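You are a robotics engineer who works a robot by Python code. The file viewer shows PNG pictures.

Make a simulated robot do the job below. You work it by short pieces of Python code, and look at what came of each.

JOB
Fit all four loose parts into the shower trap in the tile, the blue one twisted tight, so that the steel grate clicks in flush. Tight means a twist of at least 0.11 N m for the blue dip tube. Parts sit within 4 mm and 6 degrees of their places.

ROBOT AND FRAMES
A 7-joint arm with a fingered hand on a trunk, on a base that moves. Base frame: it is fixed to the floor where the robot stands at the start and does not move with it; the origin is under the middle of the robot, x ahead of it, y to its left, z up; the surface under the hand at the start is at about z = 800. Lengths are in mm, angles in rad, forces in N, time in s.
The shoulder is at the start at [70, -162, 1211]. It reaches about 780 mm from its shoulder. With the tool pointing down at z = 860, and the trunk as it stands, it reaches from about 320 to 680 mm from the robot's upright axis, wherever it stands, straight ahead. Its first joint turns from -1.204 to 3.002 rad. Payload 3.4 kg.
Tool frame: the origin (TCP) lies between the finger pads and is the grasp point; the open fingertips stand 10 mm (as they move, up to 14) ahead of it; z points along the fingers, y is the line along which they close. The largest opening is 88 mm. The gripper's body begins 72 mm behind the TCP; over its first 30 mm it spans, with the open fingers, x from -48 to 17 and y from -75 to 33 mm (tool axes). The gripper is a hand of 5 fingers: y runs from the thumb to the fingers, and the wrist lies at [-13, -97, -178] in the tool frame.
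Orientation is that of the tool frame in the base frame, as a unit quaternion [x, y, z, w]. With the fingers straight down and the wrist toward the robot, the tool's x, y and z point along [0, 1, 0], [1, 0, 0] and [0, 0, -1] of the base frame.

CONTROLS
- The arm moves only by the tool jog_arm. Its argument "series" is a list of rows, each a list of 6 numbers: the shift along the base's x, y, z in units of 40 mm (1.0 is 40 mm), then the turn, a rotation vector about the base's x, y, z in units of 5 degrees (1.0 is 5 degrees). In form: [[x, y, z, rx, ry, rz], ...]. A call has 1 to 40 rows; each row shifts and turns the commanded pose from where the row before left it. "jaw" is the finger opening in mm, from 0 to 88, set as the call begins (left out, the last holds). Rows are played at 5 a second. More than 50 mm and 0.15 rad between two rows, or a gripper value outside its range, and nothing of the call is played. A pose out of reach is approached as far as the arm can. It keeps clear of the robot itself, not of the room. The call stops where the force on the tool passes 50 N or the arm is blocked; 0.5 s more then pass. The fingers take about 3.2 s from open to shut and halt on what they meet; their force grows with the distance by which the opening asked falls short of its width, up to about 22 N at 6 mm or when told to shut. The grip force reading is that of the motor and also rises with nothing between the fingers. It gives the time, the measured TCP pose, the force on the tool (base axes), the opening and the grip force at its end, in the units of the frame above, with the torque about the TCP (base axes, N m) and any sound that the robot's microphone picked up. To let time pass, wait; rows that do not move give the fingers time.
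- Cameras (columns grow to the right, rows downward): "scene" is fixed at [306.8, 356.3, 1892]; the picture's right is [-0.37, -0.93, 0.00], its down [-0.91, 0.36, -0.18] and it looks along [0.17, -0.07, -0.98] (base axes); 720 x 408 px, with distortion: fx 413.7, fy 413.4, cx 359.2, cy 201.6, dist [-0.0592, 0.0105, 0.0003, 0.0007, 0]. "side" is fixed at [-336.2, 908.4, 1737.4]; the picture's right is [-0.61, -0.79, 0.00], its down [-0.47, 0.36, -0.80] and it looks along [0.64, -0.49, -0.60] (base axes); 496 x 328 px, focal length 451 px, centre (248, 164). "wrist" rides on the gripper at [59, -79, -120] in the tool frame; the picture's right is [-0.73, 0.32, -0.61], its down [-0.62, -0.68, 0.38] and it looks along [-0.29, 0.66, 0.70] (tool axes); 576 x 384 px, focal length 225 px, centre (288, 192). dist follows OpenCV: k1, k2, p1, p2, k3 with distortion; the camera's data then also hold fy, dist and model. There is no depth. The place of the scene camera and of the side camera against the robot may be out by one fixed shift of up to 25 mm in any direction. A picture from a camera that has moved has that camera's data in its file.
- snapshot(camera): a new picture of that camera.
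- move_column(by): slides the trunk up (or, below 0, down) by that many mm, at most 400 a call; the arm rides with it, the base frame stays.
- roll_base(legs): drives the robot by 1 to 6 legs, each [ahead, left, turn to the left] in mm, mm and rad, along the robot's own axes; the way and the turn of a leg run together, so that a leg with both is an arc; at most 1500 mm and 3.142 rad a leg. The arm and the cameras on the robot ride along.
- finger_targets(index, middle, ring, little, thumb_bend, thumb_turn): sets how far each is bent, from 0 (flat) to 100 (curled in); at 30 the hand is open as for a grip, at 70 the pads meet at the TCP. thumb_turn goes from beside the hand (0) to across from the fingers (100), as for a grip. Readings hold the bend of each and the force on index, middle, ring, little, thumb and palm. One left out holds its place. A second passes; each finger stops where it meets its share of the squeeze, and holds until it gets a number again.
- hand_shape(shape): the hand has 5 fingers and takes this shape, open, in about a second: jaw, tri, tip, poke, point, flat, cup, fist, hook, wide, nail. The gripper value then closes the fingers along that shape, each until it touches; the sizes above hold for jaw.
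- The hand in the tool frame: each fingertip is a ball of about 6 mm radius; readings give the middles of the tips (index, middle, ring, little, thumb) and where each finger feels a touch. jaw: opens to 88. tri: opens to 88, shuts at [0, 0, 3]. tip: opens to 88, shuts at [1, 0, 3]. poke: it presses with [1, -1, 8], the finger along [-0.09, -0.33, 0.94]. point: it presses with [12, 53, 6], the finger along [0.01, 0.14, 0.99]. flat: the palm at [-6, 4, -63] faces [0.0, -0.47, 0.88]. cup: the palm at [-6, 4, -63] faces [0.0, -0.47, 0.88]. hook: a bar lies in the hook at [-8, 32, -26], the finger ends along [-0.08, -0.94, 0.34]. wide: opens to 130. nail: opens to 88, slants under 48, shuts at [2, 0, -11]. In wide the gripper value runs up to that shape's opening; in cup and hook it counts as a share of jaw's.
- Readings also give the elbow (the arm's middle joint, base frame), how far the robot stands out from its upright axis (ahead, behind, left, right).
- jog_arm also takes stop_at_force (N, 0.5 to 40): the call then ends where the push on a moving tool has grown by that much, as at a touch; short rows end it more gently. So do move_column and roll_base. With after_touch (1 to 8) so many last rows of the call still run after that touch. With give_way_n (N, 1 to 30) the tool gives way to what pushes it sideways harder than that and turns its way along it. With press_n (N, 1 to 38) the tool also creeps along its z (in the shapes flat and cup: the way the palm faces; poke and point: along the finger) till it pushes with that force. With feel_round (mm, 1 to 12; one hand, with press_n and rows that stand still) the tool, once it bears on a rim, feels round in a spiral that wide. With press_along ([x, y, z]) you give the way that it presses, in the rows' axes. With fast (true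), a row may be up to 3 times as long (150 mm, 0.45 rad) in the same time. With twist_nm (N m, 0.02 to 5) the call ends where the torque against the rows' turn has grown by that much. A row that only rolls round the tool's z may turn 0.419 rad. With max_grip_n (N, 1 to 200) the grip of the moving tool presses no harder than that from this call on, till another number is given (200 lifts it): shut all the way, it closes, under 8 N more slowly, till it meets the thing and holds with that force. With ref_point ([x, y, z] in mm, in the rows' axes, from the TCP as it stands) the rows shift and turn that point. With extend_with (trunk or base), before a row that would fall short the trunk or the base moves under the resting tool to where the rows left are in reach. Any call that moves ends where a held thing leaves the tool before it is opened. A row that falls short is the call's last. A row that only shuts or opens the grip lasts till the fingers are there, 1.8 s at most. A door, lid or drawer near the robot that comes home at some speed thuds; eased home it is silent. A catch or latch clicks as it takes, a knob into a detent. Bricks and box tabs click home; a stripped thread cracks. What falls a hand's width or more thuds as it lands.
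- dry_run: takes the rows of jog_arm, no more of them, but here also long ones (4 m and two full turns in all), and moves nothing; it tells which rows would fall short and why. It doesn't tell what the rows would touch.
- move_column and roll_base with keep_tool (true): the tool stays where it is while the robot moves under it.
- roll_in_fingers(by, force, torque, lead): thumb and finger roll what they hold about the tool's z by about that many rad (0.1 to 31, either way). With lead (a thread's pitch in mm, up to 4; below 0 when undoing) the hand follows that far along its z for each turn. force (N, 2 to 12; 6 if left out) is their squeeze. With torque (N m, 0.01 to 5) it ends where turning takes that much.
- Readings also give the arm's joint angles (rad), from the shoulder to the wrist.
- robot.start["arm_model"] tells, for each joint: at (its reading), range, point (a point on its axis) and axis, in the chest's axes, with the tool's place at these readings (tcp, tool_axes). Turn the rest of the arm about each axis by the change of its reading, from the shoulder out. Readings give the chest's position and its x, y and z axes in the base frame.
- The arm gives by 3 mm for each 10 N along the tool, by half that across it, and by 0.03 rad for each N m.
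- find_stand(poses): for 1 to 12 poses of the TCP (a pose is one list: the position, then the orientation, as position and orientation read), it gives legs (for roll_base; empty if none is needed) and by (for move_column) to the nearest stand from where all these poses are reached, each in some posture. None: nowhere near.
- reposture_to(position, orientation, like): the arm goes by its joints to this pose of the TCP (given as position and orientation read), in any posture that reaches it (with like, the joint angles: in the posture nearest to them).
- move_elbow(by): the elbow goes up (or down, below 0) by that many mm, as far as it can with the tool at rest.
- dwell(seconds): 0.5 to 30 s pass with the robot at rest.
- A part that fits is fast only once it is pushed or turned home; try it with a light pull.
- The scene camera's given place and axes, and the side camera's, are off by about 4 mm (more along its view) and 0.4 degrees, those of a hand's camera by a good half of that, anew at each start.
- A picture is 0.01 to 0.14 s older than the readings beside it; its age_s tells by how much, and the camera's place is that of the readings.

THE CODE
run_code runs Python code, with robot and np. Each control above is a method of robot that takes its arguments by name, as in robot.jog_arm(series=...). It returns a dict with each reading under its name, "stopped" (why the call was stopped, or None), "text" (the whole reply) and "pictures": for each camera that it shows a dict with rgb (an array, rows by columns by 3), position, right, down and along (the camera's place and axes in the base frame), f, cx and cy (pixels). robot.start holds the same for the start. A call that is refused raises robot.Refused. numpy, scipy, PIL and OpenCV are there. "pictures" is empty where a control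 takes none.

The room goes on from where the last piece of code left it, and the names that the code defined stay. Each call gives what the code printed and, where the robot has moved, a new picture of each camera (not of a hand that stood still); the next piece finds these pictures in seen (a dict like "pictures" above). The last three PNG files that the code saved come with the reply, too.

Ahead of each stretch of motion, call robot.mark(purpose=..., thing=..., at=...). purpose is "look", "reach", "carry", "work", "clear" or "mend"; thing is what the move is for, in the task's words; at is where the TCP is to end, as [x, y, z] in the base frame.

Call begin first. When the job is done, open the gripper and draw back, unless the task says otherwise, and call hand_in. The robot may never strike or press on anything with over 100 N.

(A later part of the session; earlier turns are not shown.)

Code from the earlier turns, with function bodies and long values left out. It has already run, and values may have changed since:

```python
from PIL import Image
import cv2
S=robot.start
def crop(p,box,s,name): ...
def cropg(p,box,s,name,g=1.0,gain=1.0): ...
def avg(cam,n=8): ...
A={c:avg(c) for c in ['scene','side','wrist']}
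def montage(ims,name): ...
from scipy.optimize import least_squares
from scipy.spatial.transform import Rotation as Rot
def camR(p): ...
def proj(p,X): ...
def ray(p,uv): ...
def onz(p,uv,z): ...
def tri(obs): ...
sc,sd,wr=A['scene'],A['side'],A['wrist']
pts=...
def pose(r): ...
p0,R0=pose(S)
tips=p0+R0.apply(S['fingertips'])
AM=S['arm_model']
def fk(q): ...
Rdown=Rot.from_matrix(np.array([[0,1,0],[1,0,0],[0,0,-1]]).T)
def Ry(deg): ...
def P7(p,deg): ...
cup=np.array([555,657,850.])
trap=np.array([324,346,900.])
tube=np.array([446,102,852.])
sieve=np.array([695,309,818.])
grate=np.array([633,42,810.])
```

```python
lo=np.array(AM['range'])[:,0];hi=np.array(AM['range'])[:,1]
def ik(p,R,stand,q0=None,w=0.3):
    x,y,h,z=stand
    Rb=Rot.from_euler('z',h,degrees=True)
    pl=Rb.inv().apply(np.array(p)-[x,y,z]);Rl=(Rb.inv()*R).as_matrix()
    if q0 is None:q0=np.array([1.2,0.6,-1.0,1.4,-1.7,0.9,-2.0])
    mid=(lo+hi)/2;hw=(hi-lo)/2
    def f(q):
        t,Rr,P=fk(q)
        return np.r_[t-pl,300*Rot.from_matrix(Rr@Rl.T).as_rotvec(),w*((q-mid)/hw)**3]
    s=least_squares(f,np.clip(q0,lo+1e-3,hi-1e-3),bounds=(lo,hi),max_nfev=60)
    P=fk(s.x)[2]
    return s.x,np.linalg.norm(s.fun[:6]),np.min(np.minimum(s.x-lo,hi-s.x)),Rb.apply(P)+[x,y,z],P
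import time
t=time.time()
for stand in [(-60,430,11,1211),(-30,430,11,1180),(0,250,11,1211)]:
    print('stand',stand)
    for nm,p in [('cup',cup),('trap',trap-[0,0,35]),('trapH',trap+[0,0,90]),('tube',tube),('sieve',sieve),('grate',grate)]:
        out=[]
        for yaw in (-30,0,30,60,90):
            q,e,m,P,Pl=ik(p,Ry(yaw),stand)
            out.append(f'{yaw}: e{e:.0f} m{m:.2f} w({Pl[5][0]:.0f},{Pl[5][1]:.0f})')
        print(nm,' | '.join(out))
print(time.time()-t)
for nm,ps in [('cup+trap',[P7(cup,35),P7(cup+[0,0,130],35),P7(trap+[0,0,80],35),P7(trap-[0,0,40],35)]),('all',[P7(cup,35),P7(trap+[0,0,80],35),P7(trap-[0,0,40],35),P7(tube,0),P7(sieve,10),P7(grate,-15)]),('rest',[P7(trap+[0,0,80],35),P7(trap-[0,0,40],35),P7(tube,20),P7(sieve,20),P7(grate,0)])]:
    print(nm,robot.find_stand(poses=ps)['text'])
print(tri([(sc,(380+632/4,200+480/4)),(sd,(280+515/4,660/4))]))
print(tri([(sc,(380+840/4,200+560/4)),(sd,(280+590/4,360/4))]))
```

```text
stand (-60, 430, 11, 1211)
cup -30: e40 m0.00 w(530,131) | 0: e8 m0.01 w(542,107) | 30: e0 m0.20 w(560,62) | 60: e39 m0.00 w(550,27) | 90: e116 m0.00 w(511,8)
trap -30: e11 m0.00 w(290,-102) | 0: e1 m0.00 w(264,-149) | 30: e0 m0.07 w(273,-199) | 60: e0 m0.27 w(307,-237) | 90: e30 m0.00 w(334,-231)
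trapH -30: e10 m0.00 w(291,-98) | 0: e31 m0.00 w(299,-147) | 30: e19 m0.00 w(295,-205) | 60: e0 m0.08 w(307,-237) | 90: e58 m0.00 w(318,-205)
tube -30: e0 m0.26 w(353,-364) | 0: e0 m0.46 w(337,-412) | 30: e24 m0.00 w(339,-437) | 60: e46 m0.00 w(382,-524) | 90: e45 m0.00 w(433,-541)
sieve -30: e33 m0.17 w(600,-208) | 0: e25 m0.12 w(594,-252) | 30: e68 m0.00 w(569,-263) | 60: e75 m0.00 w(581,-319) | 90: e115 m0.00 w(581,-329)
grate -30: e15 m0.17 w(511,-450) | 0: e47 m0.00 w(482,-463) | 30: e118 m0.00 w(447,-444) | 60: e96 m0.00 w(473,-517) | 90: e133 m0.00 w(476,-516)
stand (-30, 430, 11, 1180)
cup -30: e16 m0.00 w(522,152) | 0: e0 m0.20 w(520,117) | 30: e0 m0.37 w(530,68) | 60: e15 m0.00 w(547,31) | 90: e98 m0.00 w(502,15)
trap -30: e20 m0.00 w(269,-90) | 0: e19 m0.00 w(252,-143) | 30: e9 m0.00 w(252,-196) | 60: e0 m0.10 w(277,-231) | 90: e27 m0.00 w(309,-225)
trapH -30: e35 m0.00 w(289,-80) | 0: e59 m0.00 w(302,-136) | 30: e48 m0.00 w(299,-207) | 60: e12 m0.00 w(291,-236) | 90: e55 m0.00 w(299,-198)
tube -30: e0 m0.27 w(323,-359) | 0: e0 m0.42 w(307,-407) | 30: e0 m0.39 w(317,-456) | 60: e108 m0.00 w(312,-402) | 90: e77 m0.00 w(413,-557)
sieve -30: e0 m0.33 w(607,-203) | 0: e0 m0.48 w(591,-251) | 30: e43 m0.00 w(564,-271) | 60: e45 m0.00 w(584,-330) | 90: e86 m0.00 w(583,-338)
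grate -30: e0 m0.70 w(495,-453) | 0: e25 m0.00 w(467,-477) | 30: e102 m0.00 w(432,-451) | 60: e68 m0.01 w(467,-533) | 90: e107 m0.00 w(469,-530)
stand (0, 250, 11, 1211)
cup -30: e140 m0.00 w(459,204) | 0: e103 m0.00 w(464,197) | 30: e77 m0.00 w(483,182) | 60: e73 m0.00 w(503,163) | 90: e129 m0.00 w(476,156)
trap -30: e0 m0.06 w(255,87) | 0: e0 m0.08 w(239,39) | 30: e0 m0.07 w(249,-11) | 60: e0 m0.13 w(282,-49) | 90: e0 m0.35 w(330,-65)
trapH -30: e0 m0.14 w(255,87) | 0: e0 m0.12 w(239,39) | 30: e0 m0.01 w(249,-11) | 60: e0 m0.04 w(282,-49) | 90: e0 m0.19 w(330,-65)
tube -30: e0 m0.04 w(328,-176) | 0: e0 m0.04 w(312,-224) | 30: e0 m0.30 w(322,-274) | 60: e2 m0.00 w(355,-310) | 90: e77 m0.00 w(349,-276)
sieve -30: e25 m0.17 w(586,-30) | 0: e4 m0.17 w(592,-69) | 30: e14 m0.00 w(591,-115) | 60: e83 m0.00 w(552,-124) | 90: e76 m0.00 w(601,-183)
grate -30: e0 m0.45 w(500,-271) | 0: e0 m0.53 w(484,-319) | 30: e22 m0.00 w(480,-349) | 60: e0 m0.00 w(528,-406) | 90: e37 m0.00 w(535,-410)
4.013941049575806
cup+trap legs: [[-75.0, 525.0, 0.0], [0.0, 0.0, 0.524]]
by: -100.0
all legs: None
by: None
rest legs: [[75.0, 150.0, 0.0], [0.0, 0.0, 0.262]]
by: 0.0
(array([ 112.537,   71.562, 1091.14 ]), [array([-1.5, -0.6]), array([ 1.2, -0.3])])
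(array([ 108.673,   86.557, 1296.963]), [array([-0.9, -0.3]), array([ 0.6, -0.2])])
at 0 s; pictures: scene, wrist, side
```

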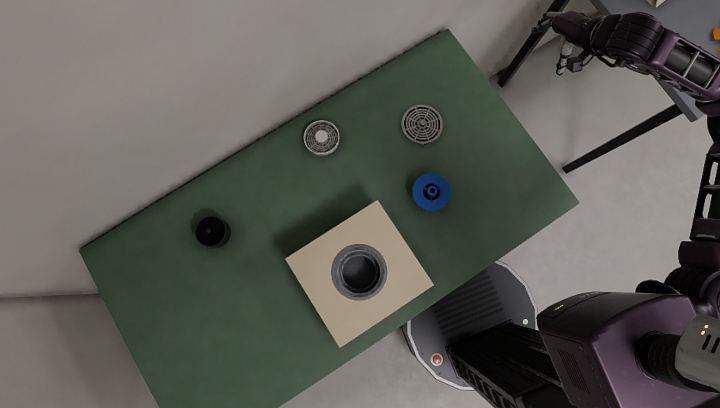

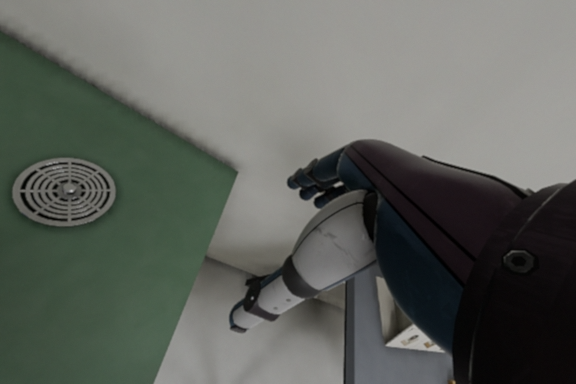

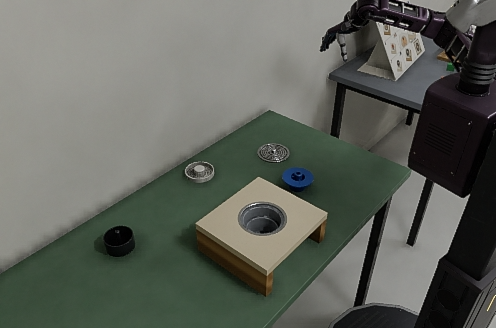

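```python
AX=np.array(AM['axis']);AX=AX/np.linalg.norm(AX,axis=1)[:,None];PT=np.array(AM['point']);AT=np.array(AM['at'])
KK=[np.array([[0,-a[2],a[1]],[a[2],0,-a[0]],[-a[1],a[0],0]]) for a in AX]
TA=np.array(AM['tool_axes']).T;TC=np.array(AM['tcp'])
def fkj(q):
    R=np.eye(3);t=np.zeros(3);P=np.zeros((7,3));Ax=np.zeros((7,3))
    for i in range(7):
        P[i]=R@PT[i]+t;Ax[i]=R@AX[i];d=q[i]-AT[i]
        Ri=np.eye(3)+np.sin(d)*KK[i]+(1-np.cos(d))*KK[i]@KK[i]
        t=t+R@(PT[i]-Ri@PT[i]);R=R@Ri
    p=R@TC+t
    return p,R@TA,P,np.r_[np.cross(Ax,p-P).T,300*Ax.T]
def ik2(pl,Rl,q0,mg=0.08,n=60):
    q=np.clip(q0,lo+mg,hi-mg)
    for it in range(n):
        p,R,P,J=fkj(q)
        e=np.r_[pl-p,300*cv2.Rodrigues(Rl@R.T)[0].ravel()]
        if np.linalg.norm(e)<0.3:break
        free=np.ones(7,bool)
        for k in range(3):
            Jf=J*free;dq=Jf.T@np.linalg.solve(Jf@Jf.T+100*np.eye(6),e)
            bad=((q<=lo+mg+1e-6)&(dq<0))|((q>=hi-mg-1e-6)&(dq>0))
            if not bad.any():break
            free&=~bad
        dq*=min(1,0.3/(abs(dq).max()+1e-9));q=np.clip(q+dq,lo+mg,hi-mg)
    return q,np.linalg.norm(e),P
seeds=[AT,np.array([1.2,0.6,-1.0,1.4,-1.7,0.9,-2.0]),np.array([1.0,0.8,-0.5,1.4,-2.3,0.9,-2.3])]
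def yawrange(p,stand):
    x,y,h,z=stand;Rb=Rot.from_euler('z',h,degrees=True);pl=Rb.inv().apply(np.array(p)-[x,y,z])
    ok=[]
    for yaw in range(-100,160,10):
        Rl=(Rb.inv()*Ry(yaw)).as_matrix()
        for s in seeds:
            q,e,P=ik2(pl,Rl,s)
            if e<1: ok.append(yaw);break
    runs=[]
    for v in ok:
        if runs and v-runs[-1][1]==10:runs[-1][1]=v
        else:runs.append([v,v])
    return np.round(pl[:2]),runs
t=time.time()
for stand in [(-100,500,11,1211),(-120,500,25,1211),(-100,400,25,1211),(-120,400,11,1211),(0,150,11,1211),(20,100,25,1211),(0,120,25,1180),(50,100,11,1211)]:
    print('stand',stand)
    for nm,p in [('cup',cup),('trap',trap-[0,0,35]),('trapH',trap+[0,0,85]),('tube',tube),('sieve',sieve),('grate',grate)]:
        print('  ',nm,*yawrange(p,stand))
print(time.time()-t)
```

```text
stand (-100, 500, 11, 1211)
   cup [673.  29.] [[0, 30]]
   trap [ 387. -232.] [[10, 50]]
   trapH [ 387. -232.] [[30, 40]]
   tube [ 460. -495.] [[-100, 0]]
   sieve [ 744. -339.] []
   grate [ 632. -589.] []
stand (-120, 500, 25, 1211)
   cup [ 678. -143.] [[-20, 40]]
   trap [ 337. -327.] [[10, 10], [30, 110]]
   trapH [ 337. -327.] [[30, 110]]
   tube [ 345. -600.] [[-100, 0], [20, 20]]
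   sieve [ 658. -518.] []
   grate [ 489. -733.] []
stand (-100, 400, 25, 1211)
   cup [702. -44.] []
   trap [ 361. -228.] [[30, 70]]
   trapH [ 361. -228.] [[60, 60], [110, 110]]
   tube [ 369. -501.] [[-100, 50]]
   sieve [ 682. -418.] []
   grate [ 513. -634.] []
stand (-120, 400, 11, 1211)
   cup [712. 123.] []
   trap [ 426. -138.] [[-100, -60], [-20, 70]]
   trapH [ 426. -138.] [[-70, 60]]
   tube [ 499. -401.] [[-100, 10]]
   sieve [ 783. -245.] []
   grate [ 671. -495.] []
stand (0, 150, 11, 1211)
   cup [642. 392.] []
   trap [355. 131.] [[10, 110]]
   trapH [355. 131.] [[0, 130]]
   tube [ 429. -132.] [[-100, 0], [20, 70]]
   sieve [713.  23.] []
   grate [ 601. -227.] [[-80, 30]]
stand (20, 100, 25, 1211)
   cup [720. 279.] []
   trap [379.  94.] [[0, 110]]
   trapH [379.  94.] [[-10, 120]]
   tube [ 387. -178.] [[-100, -90], [40, 80]]
   sieve [700. -96.] []
   grate [ 531. -312.] [[-90, 40]]
stand (0, 120, 25, 1180)
   cup [730. 252.] []
   trap [389.  68.] [[-20, 110]]
   trapH [389.  68.] [[-30, 100]]
   tube [ 397. -205.] [[0, 70]]
   sieve [ 710. -122.] []
   grate [ 541. -338.] [[-90, 30]]
stand (50, 100, 11, 1211)
   cup [602. 450.] []
   trap [316. 189.] [[40, 120]]
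   trapH [316. 189.] [[30, 100], [120, 140]]
   tube [389. -74.] [[-100, -50], [10, 10], [40, 80]]
   sieve [673.  82.] []
   grate [ 561. -168.] [[-80, 40]]
28.44216537475586
at 0 s; pictures: none, as the robot has not moved
```

```python
seeds.append(np.array([2.0,0.9,-1.6,1.9,-1.9,1.2,-2.0]))
for stand in [(-110,520,15,1211),(-100,540,20,1211),(-110,530,10,1211),(-90,560,15,1240),(-110,500,20,1211)]:
    print('stand',stand)
    for nm,p in [('cup',cup),('trap',trap-[0,0,25]),('trapH',trap+[0,0,85]),('tube',tube)]:
        print('  ',nm,*yawrange(p,stand))
def circ(c,r,n=72):
    a=np.linspace(0,2*np.pi,n+1);return np.c_[c[0]+r*np.cos(a),c[1]+r*np.sin(a),np.full(n+1,c[2])]
from PIL import ImageDraw
def overlay(p,box,s,items,g=0.7,off=0.0):
    im=cropg(p,box,s,None,g);d=ImageDraw.Draw(im)
    for X,col in items:
        uv=(proj(p,X)+off-box[:2])*s
        for u,v in uv: d.ellipse((u-1.2,v-1.2,u+1.2,v+1.2),fill=col)
    return im
c=np.array([322,351.3,919.2])
items=[(circ(c,66),'red'),(circ(c,58),'orange'),(circ(c-[0,0,7],50),'yellow'),(circ(c-[0,0,38],41),'cyan')]
montage([overlay(sc,(325,238,393,306),10,items,off=np.array([.5,.1])),overlay(sd,(230,186,296,252),10,items,off=np.array([-.4,0]))],'a.png')
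```

```text
stand (-110, 520, 15, 1211)
   cup [678. -40.] [[-10, 30]]
   trap [ 374. -280.] [[-20, -20], [0, 50], [100, 100]]
   trapH [ 374. -280.] [[20, 80]]
   tube [ 429. -548.] [[-100, -10]]
stand (-100, 540, 20, 1211)
   cup [ 656. -114.] [[-40, 40]]
   trap [ 332. -327.] [[0, 0], [20, 120]]
   trapH [ 332. -327.] [[30, 110]]
   tube [ 363. -598.] [[-100, -10]]
stand (-110, 530, 10, 1211)
   cup [677.  10.] [[0, 30]]
   trap [ 395. -257.] [[-20, 50]]
   trapH [ 395. -257.] [[10, 40]]
   tube [ 473. -518.] [[-100, -10]]
stand (-90, 560, 15, 1240)
   cup [648. -73.] [[-30, 40]]
   trap [ 345. -314.] [[0, 80]]
   trapH [ 345. -314.] [[20, 110]]
   tube [ 399. -581.] [[-100, -10], [30, 30]]
stand (-110, 500, 20, 1211)
   cup [679. -80.] [[-10, 40]]
   trap [ 355. -293.] [[10, 110]]
   trapH [ 355. -293.] [[30, 100]]
   tube [ 386. -564.] [[-100, 0]]
at 0 s; pictures: a.png
```

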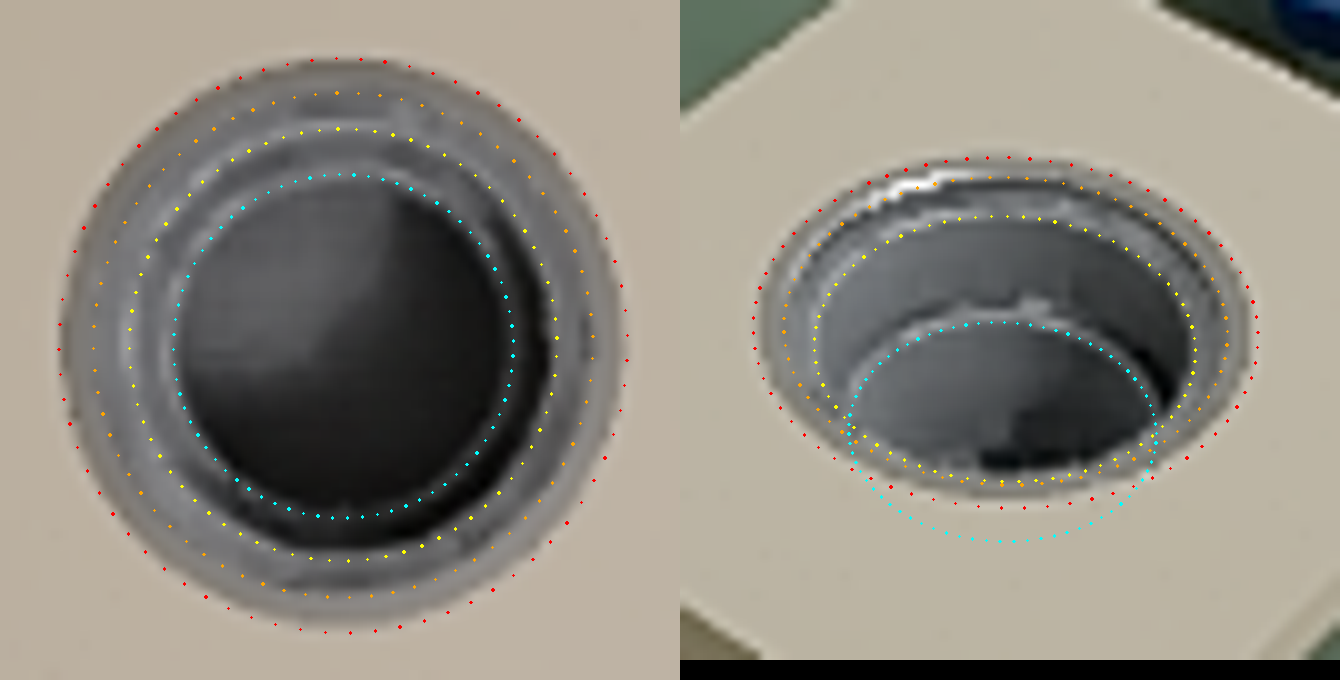

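```python
def show(r):
    for k in ['stopped','t','position','wrist_force','moment','finger_gap','gripper_force','bend','finger forces','fingertips','joint angles','robot x, y, heading','chest position']:
        if k in r: print(k,':',r[k])
    R=Rot.from_quat(r['orientation'])*Rdown.inv();print('ypr',R.as_euler('ZYX',degrees=True))
    known={'stopped','t','position','wrist_force','moment','finger_gap','gripper_force','bend','finger forces','fingertips','joint angles','robot x, y, heading','chest position','text','pictures','orientation','shape','elbow','trunk travel left (down, up)','stands out','chest axes'}
    for k in r:
        if k not in known: print(k,':',r[k])
def leg_to(r,x,y,hdeg):
    x0,y0,h0=r['robot x, y, heading'];th=np.radians(hdeg)-h0
    d=Rot.from_euler('z',-h0-th/2).apply([x-x0,y-y0,0])/np.sinc(th/2/np.pi)
    return [float(d[0]),float(d[1]),float(th)]
robot.mark(purpose='reach',thing='black cup',at=[555,657,850])
r=robot.roll_base(legs=[leg_to(S,-105,530,19)])
print(r['text'])
```

```text
t: 3.5
position: [507.2, 558.5, 1138.3]
orientation: [0.582, 0.813, 0.0, -0.001]
wrist_force: [0.1, -0.3, -0.2]
moment: [0.02, 0.04, -0.01]
finger_gap: 87.6
gripper_force: 0.1
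shape: jaw
bend: [30.0, 30.0, 30.0, 30.0, 30.0, 97.0]
finger forces: [0.1, 0.0, 0.0, 0.0, 0.1, 0.1]
fingertips: [[5.0, 48.6, 2.0], [-8.8, 49.3, 2.1], [-23.2, 50.0, -0.1], [-35.7, 47.8, -16.4], [0.4, -49.9, 0.9]]
joint angles: [1.7, 0.756, -1.396, 1.634, -1.953, 1.412, -2.265]
elbow: [308.1, 288.1, 1245.6]
trunk travel left (down, up): [-697.0, 243.0]
robot x, y, heading: [-102.2, 521.3, 0.326]
stands out: [652.0, 261.0, 261.0, 424.0]
chest position: [-99.9, 522.4, 1211.7]
chest axes: [[0.9465, 0.3228, -0.0009], [-0.3228, 0.9465, 0.0013], [0.0013, -0.0009, 1.0]]
at 4 s; pictures: scene, wrist, side
```

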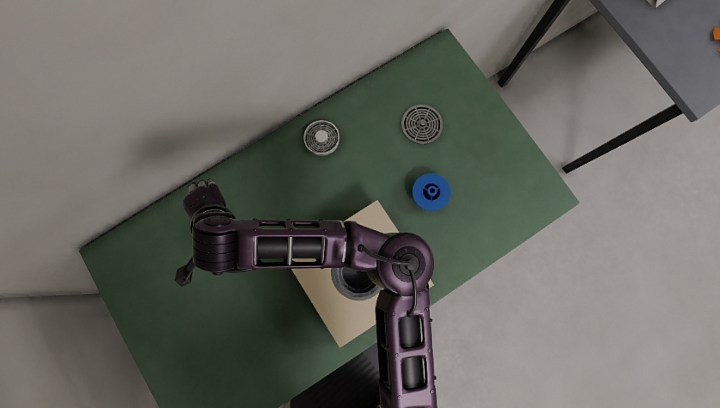

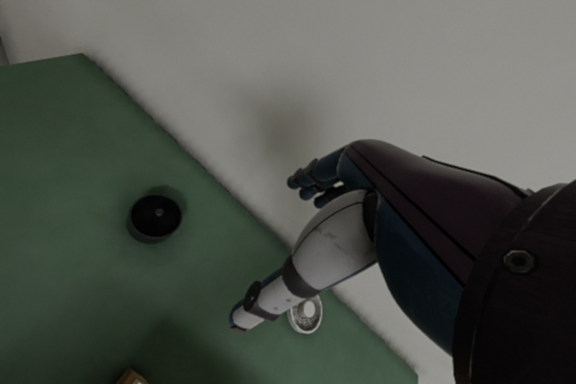

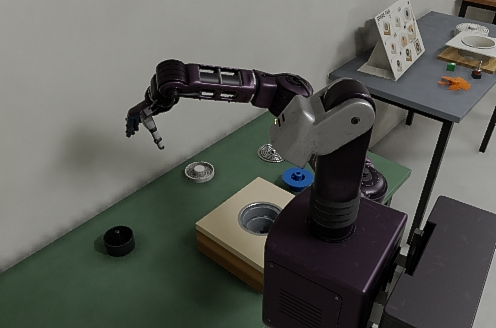

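```python
B={c:avg(c,6) for c in ['scene','side','wrist']};rB=r
cropg(B['side'],(360,0,496,100),9,'a.png',1.0)
cropg(B['wrist'],(115,180,195,255),12,'b.png',0.5)
montage([cropg(B['wrist'],(280,285,335,340),10,None,0.7),cropg(B['side'],(115,95,175,155),10,None,0.7)],'c.png')
print({k:v for k,v in B['wrist'].items() if k!='rgb'})
```

```text
scene 0.6625802458375405
side 0.6666386222338067
wrist 3.5964042867251504
{'position': array([ 414. ,  590. , 1258.5]), 'right': array([ 0.541, -0.583,  0.606]), 'down': array([-0.444, -0.81 , -0.383]), 'along': array([ 0.714, -0.061, -0.698]), 'f': 225.4, 'cx': 288.0, 'cy': 192.0, 'age_s': 0.068}
at 4 s; pictures: a.png, b.png, c.png
```

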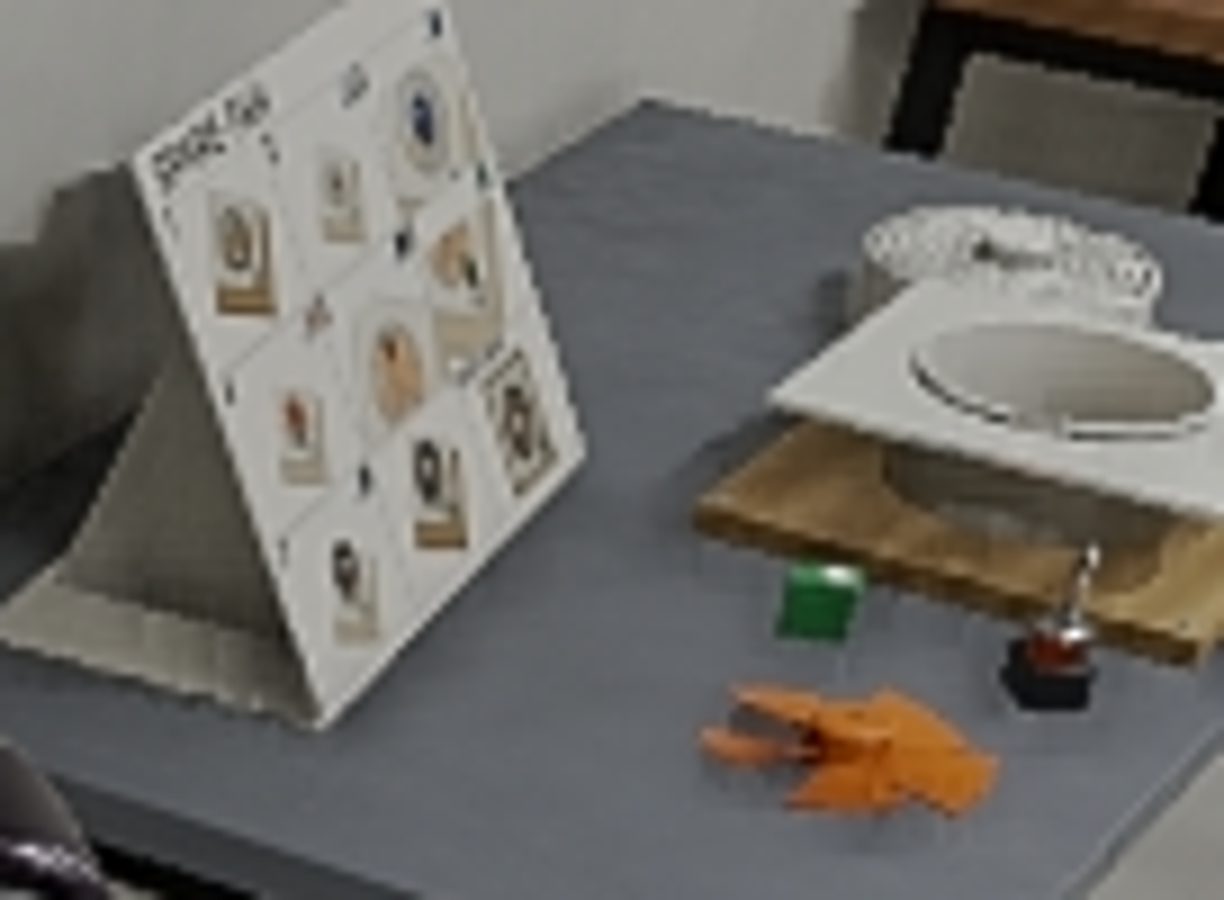

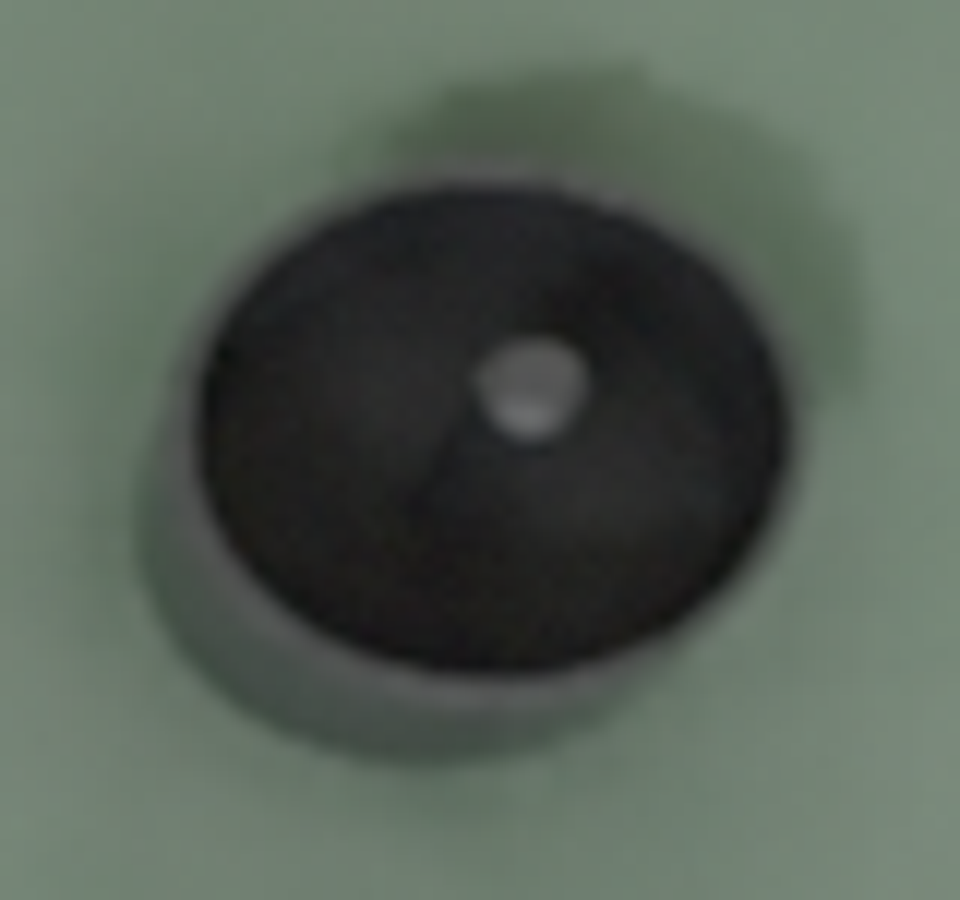

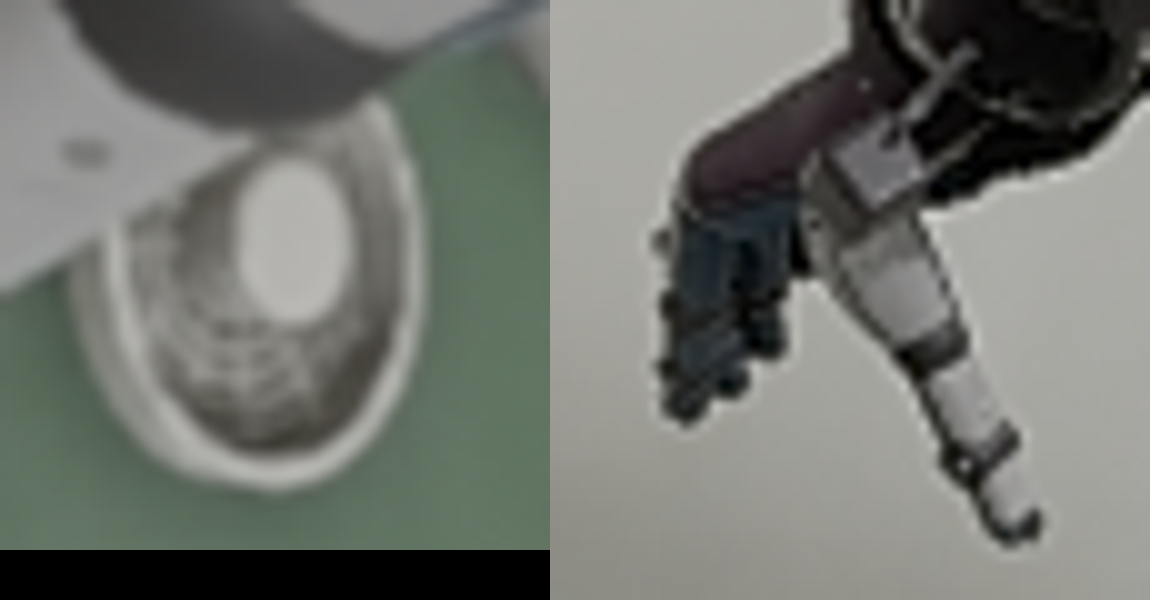

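```python
OBS=[] # (name, camtype, pic, uv, sigma)
for k,(a,b) in pts.items():
    sg=0.7 if k.startswith('table') else 0.35
    OBS+= [(k,'scene',sc,a,sg),(k,'side',sd,b,sg)]
OBS+=[('grate','wrist',wr,(487/7,140+356/7),.5),('table1','wrist',wr,(238,172),1),
('cup post','wrist',B['wrist'],(115+533/12,180+385/12),.5),('cup rim','wrist',B['wrist'],(115+495/12,180+428/12),1),('sieve knob','wrist',B['wrist'],(280+296/10,285+241/10),.5),
('t3','wrist',B['wrist'],(131,368),50)]
KN={}
def addtip(nm,r,i,L):
    p,R=pose(r);KN[nm]=p+R.apply(r['fingertips'][i])
    for ct,pic,uv,sg in L: OBS.append((nm,ct,pic,uv,sg))
addtip('th0',S,4,[('scene',sc,(520+277/7,503/7),1.2),('side',sd,(300+317/7,415/7),.7)])
addtip('ix0',S,0,[('scene',sc,(520+102/7,222/7),1.2),('side',sd,(300+152/7,348/7),.7)])
addtip('th1',rB,4,[('side',B['side'],(115+(1012-550)/10,95+520/10),.7)])
addtip('ix1',rB,0,[('side',B['side'],(115+(686-550)/10,95+402/10),.7)])
def corr(pic,d):
    q=dict(pic);M=camR(pic);q['position']=pic['position']+M.T@d[:3]
    M2=Rot.from_rotvec(d[3:6]).as_matrix().T@M
    q['right'],q['down'],q['along']=M2
    return q
def cal(ct,pic,x=None):
    if x is None:x=CAL
    i={'scene':0,'side':1,'wrist':2}[ct]
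    q=corr(pic,x[3+6*i:9+6*i])
    if i<2:q['position']=q['position']+x[:3]
    return q
def bundle(verbose=True):
    global CAL,PTS
    names=sorted({o[0] for o in OBS if o[0] not in KN})
    X0=[tri([(o[2],o[3]) for o in OBS if o[0]==n])[0] for n in names]
    sg=np.r_[[15]*3,[3,3,5],[.005]*3,[3,3,5],[.005]*3,[1.7]*3,[.003]*3]
    def f(x):
        D=dict(zip(names,x[21:].reshape(-1,3)));D.update(KN)
        return np.r_[np.concatenate([(proj(cal(ct,pic,x),D[n])[0]-uv)/s for n,ct,pic,uv,s in OBS]),x[:21]/sg]
    s=least_squares(f,np.r_[np.zeros(21),np.ravel(X0)],x_scale=np.r_[sg,np.ones(3*len(names))*3])
    CAL=s.x[:21];PTS=dict(zip(names,s.x[21:].reshape(-1,3)))
    if verbose:
        print(CAL[:3],CAL[3:].reshape(3,6),s.cost)
        for n in names:print(n,PTS[n])
        for o,e in zip(OBS,s.fun[:-21].reshape(-1,2)):
            if np.linalg.norm(e)>1.5:print('res',o[0],o[1],e*o[4])
bundle()
def rows_to(r0,wps,step=40,dang=6,ease=True):
    p,R=pose(r0) if isinstance(r0,dict) else r0
    rows=[]
    for w in wps:
        p1,R1=np.array(w[0],float),w[1];st=w[2] if len(w)>2 else step
        rv=(R1*R.inv()).as_rotvec(degrees=True)
        n=int(max(1,np.ceil(np.linalg.norm(p1-p)/st),np.ceil(np.linalg.norm(rv)/dang)))
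        rows+=[[float(v) for v in np.r_[(p1-p)/n/40,rv/n/5]]]*n
        p,R=p1,R1
    return rows
c=PTS['cup post'];T=PTS['trap']
for yaw in (25,35):
    print(robot.dry_run(series=rows_to(r,[(c+[0,0,45],Ry(yaw)),(c+[0,0,-8],Ry(yaw)),(c+[-20,-20,130],Ry(yaw)),(T+[0,0,85],Ry(55)),(T+[0,0,-40],Ry(55))],step=48))['text'])
```

```text
[-3.799 -0.941 -8.71 ] [[-0.562 -1.238  2.279  0.001  0.001 -0.006]
 [ 1.045  0.564 -3.175 -0.002  0.001 -0.001]
 [ 1.367  0.353  1.036  0.     0.002 -0.001]] 6.3073770527533455
cup post [549.797 660.964 864.059]
cup rim [549.519 661.678 847.133]
flange [442.975 101.493 847.183]
grate [632.164  41.205 808.34 ]
hub [443.825 101.463 860.992]
sieve knob [691.435 311.638 828.309]
sieve rim [691.956 312.237 819.892]
t1 [464.577 244.276 902.265]
t2 [229.523 195.422 903.298]
t3 [410.083 498.563 904.048]
t4 [177.508 447.984 902.372]
table1 [ 883.568 -148.426  798.24 ]
table2 [ 278.331 -272.374  803.617]
trap [319.4   347.663 903.096]
would fall short: row 19 (row 19: joint 7 at its end (1 is at the shoulder); short by 47.0 mm and 0.07 rad; another posture of the arm reaches the last pose; with extend_with the robot looks for a place from which the rows are in reach)
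fingertips at the last pose, as now bent (base frame): [[343.0, 391.0, 862.0], [355.0, 384.0, 861.0], [366.0, 376.0, 864.0], [376.0, 366.0, 880.0], [290.0, 307.0, 863.0]]
would fall short: row 18 (row 18: joint 7 at its end (1 is at the shoulder); short by 7.0 mm and 0.0 rad; another posture of the arm reaches the last pose; with extend_with the robot looks for a place from which the rows are in reach)
fingertips at the last pose, as now bent (base frame): [[343.0, 391.0, 862.0], [355.0, 384.0, 861.0], [366.0, 376.0, 864.0], [376.0, 366.0, 880.0], [290.0, 307.0, 863.0]]
at 4 s; pictures: scene, wrist, side
```

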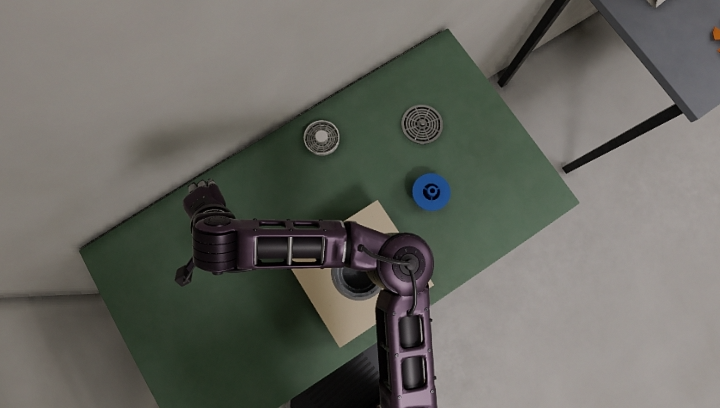

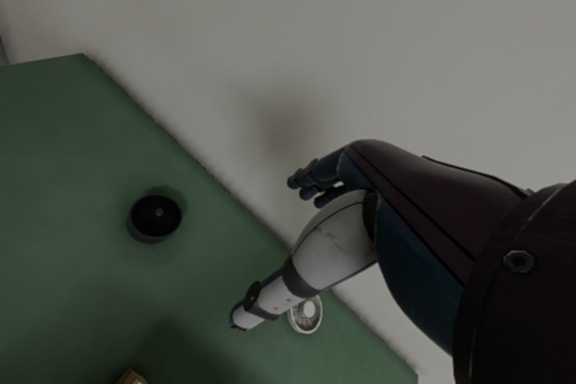

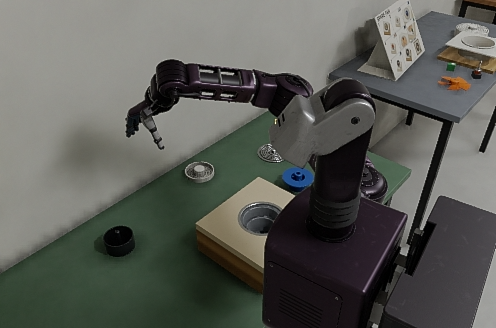

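```python
for y1 in (15,25,35):
  for y2 in (0,15,25,35,45):
    rows=rows_to(r,[(c+[0,0,45],Ry(y1)),(c+[0,0,-8],Ry(y1)),(c+[-20,-20,125],Ry(y1)),(T+[0,0,80],Ry(y2)),(T+[0,0,-40],Ry(y2))],step=48)
    print(y1,y2,len(rows),robot.dry_run(series=rows)['text'].split('\n')[0][:230])
```

```text
15 0 22 would fall short: row 19 (row 19: joint 4 at its end (1 is at the shoulder); short by 47.0 mm and 0.035 rad; another posture of the arm reaches the last pose; with extend_with the robot looks for a place from which the rows are in
15 15 22 would fall short: row 19 (row 19: joint 4 at its end (1 is at the shoulder); short by 12.0 mm and 0.0 rad; another posture of the arm reaches the last pose; with extend_with the robot looks for a place from which the rows are in r
15 25 22 every row is in reach
15 35 22 every row is in reach
15 45 22 every row is in reach
25 0 22 would fall short: row 19 (row 19: joint 4 at its end (1 is at the shoulder); short by 45.0 mm and 0.052 rad; another posture of the arm reaches the last pose; with extend_with the robot looks for a place from which the rows are in
25 15 22 would fall short: row 19 (row 19: joint 4 at its end (1 is at the shoulder); short by 12.0 mm and 0.0 rad; another posture of the arm reaches the last pose; with extend_with the robot looks for a place from which the rows are in r
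25 25 22 every row is in reach
25 35 22 every row is in reach
25 45 22 every row is in reach
35 0 22 would fall short: row 19 (row 19: joint 4 at its end (1 is at the shoulder); short by 44.0 mm and 0.07 rad; another posture of the arm reaches the last pose; with extend_with the robot looks for a place from which the rows are in 
35 15 22 would fall short: row 19 (row 19: joint 4 at its end (1 is at the shoulder); short by 12.0 mm and 0.017 rad; another posture of the arm reaches the last pose; with extend_with the robot looks for a place from which the rows are in
35 25 22 every row is in reach
35 35 22 every row is in reach
35 45 22 every row is in reach
at 4 s; pictures: scene, wrist, side
```

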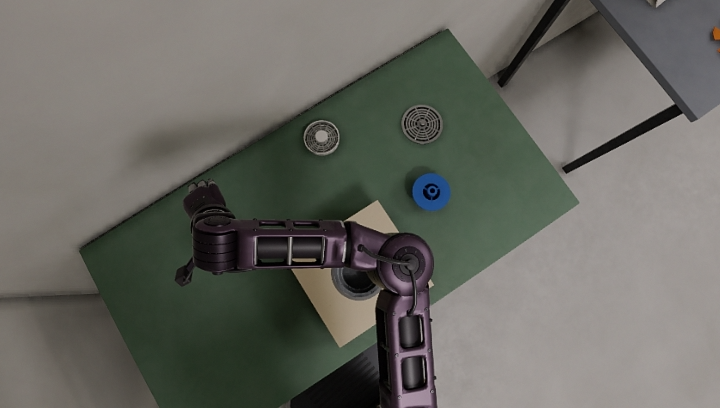

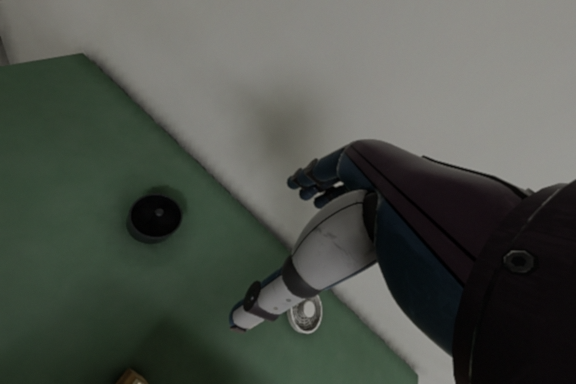

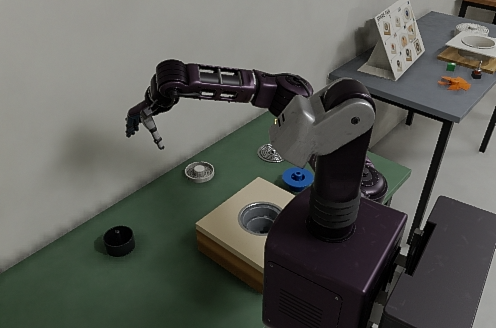

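```python
robot.mark(purpose='reach',thing='black cup',at=[float(v) for v in c+[0,0,-8]])
r=robot.hand_shape(shape='tri');show(r)
r=robot.jog_arm(series=rows_to(r,[(c+[0,0,60],Ry(30),40),(c+[0,0,30],Ry(30),15)]),jaw=36);show(r)
rC=r;C={k:avg(k,6) for k in ['scene','side','wrist']}
cropg(C['wrist'],(130,130,400,350),4,'a.png',0.55)
cropg(C['side'],(80,160,190,270),9,'b.png',0.6)
```

```text
stopped : None
t : 4.4
position : [507.4, 558.1, 1138.2]
wrist_force : [-0.5, -0.7, 0.1]
moment : [-0.02, 0.02, 0.02]
finger_gap : 86.3
gripper_force : 0.1
bend : [31.0, 30.0, 92.0, 92.0, 30.0, 97.0]
finger forces : [0.1, 0.1, 0.2, 0.0, 0.1, 0.0]
fingertips : [[7.0, 49.3, 2.1], [-7.4, 50.0, 2.8], [-21.3, -7.1, -41.8], [-30.7, -7.0, -47.0], [0.4, -49.9, 0.9]]
joint angles : [1.7, 0.757, -1.396, 1.634, -1.953, 1.412, -2.267]
robot x, y, heading : [-102.2, 521.4, 0.326]
chest position : [-99.7, 522.1, 1211.7]
ypr [18.805  0.067  0.093]
stopped : None
t : 7.3
position : [550.3, 663.0, 894.8]
wrist_force : [-0.3, -0.3, -0.2]
moment : [0.0, -0.04, -0.03]
finger_gap : 36.0
gripper_force : 0.0
bend : [54.0, 54.0, 95.0, 96.0, 53.0, 100.0]
finger forces : [0.0, 0.0, 0.0, 0.0, 0.1, 0.0]
fingertips : [[6.7, 24.4, 3.0], [-7.0, 24.5, 3.4], [-20.6, -5.7, -46.9], [-31.6, -7.3, -51.3], [0.0, -24.4, 1.8]]
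joint angles : [1.353, 0.387, -1.67, 1.086, -2.112, 0.792, -2.384]
robot x, y, heading : [-102.2, 521.4, 0.326]
chest position : [-99.6, 522.1, 1208.4]
ypr [29.743  0.042 -0.157]
joints allow a turn about the tool's z of : [1.222, -0.175]
scene 0.6629121136717753
side 0.6667308410048169
wrist 3.062377821720459
at 7 s; pictures: scene, wrist, side, a.png, b.png
```

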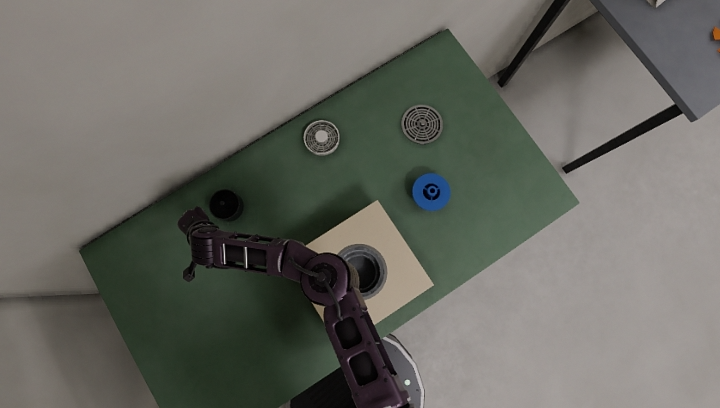

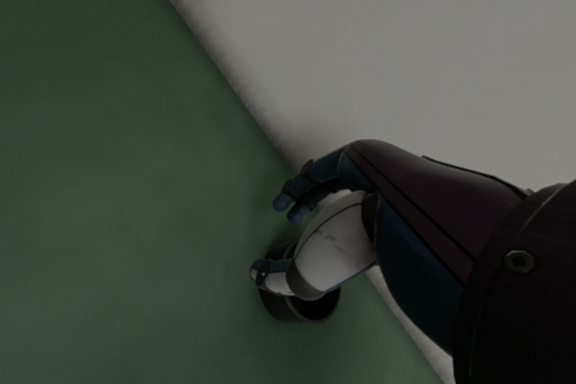

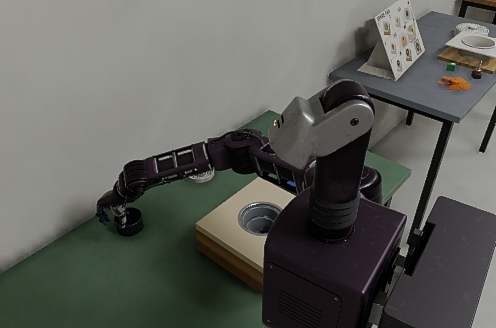

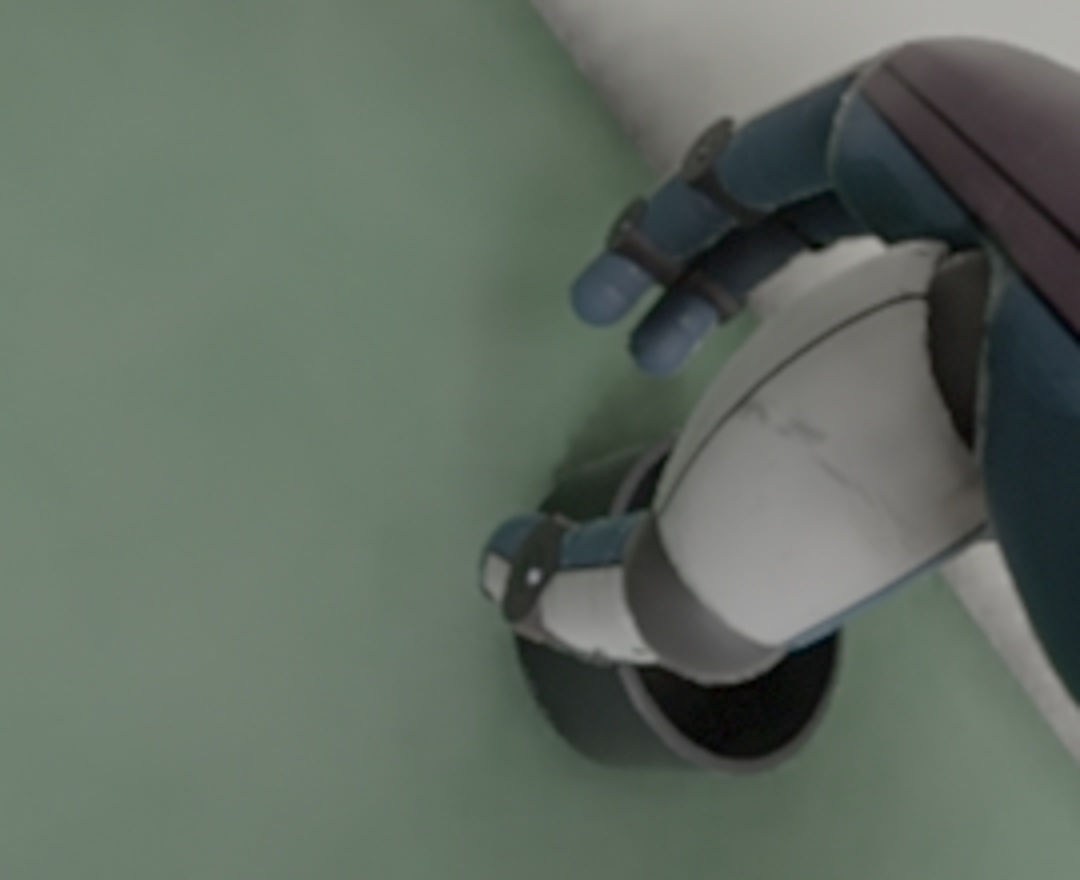

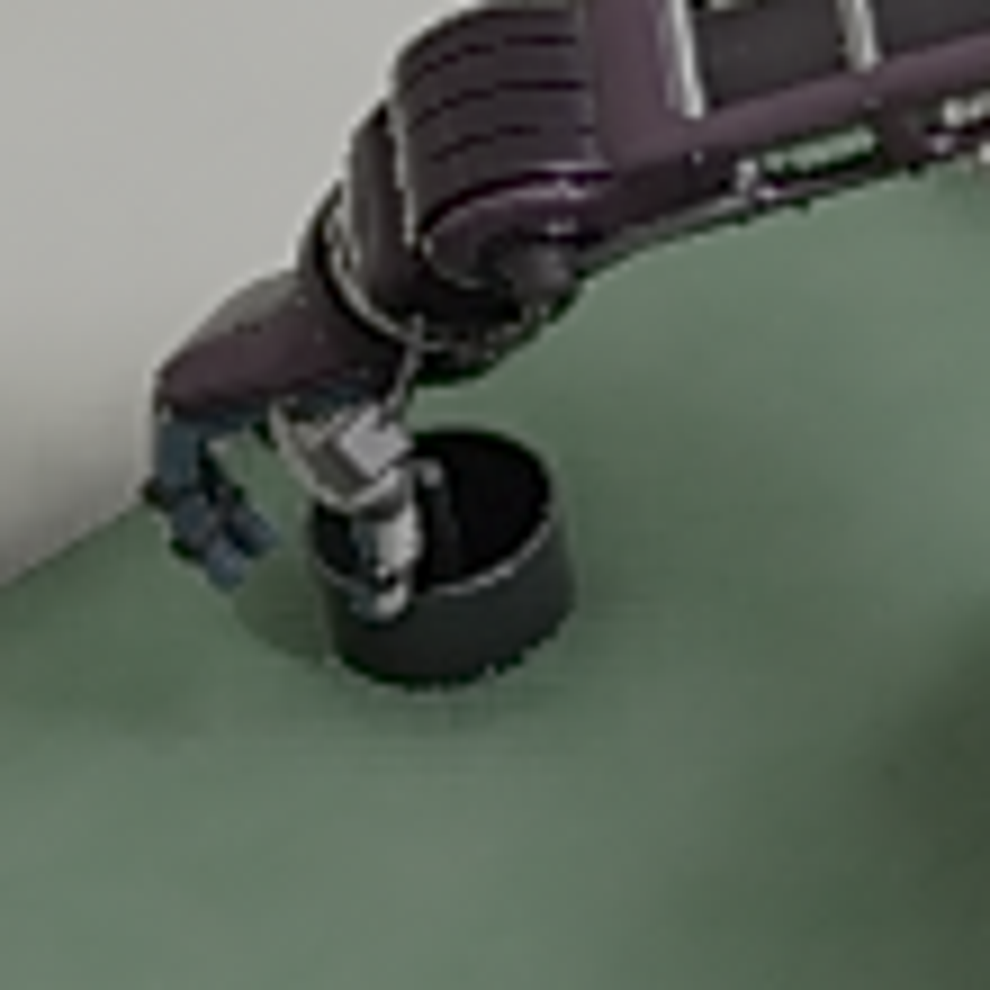

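```python
montage([cropg(C['scene'],(200,178,255,233),12,None,0.5),cropg(C['side'],(100,195,155,250),12,None,0.5)],'a.png')
cropg(C['wrist'],(240,230,350,330),9,'b.png',0.5)
d=np.abs(C['scene']['rgb']-A['scene']['rgb']).max(2)
Image.fromarray(np.clip(d*5,0,255).astype(np.uint8)).resize((1440,816)).save('c.png')
```

```text
at 7 s; pictures: a.png, b.png, c.png
```

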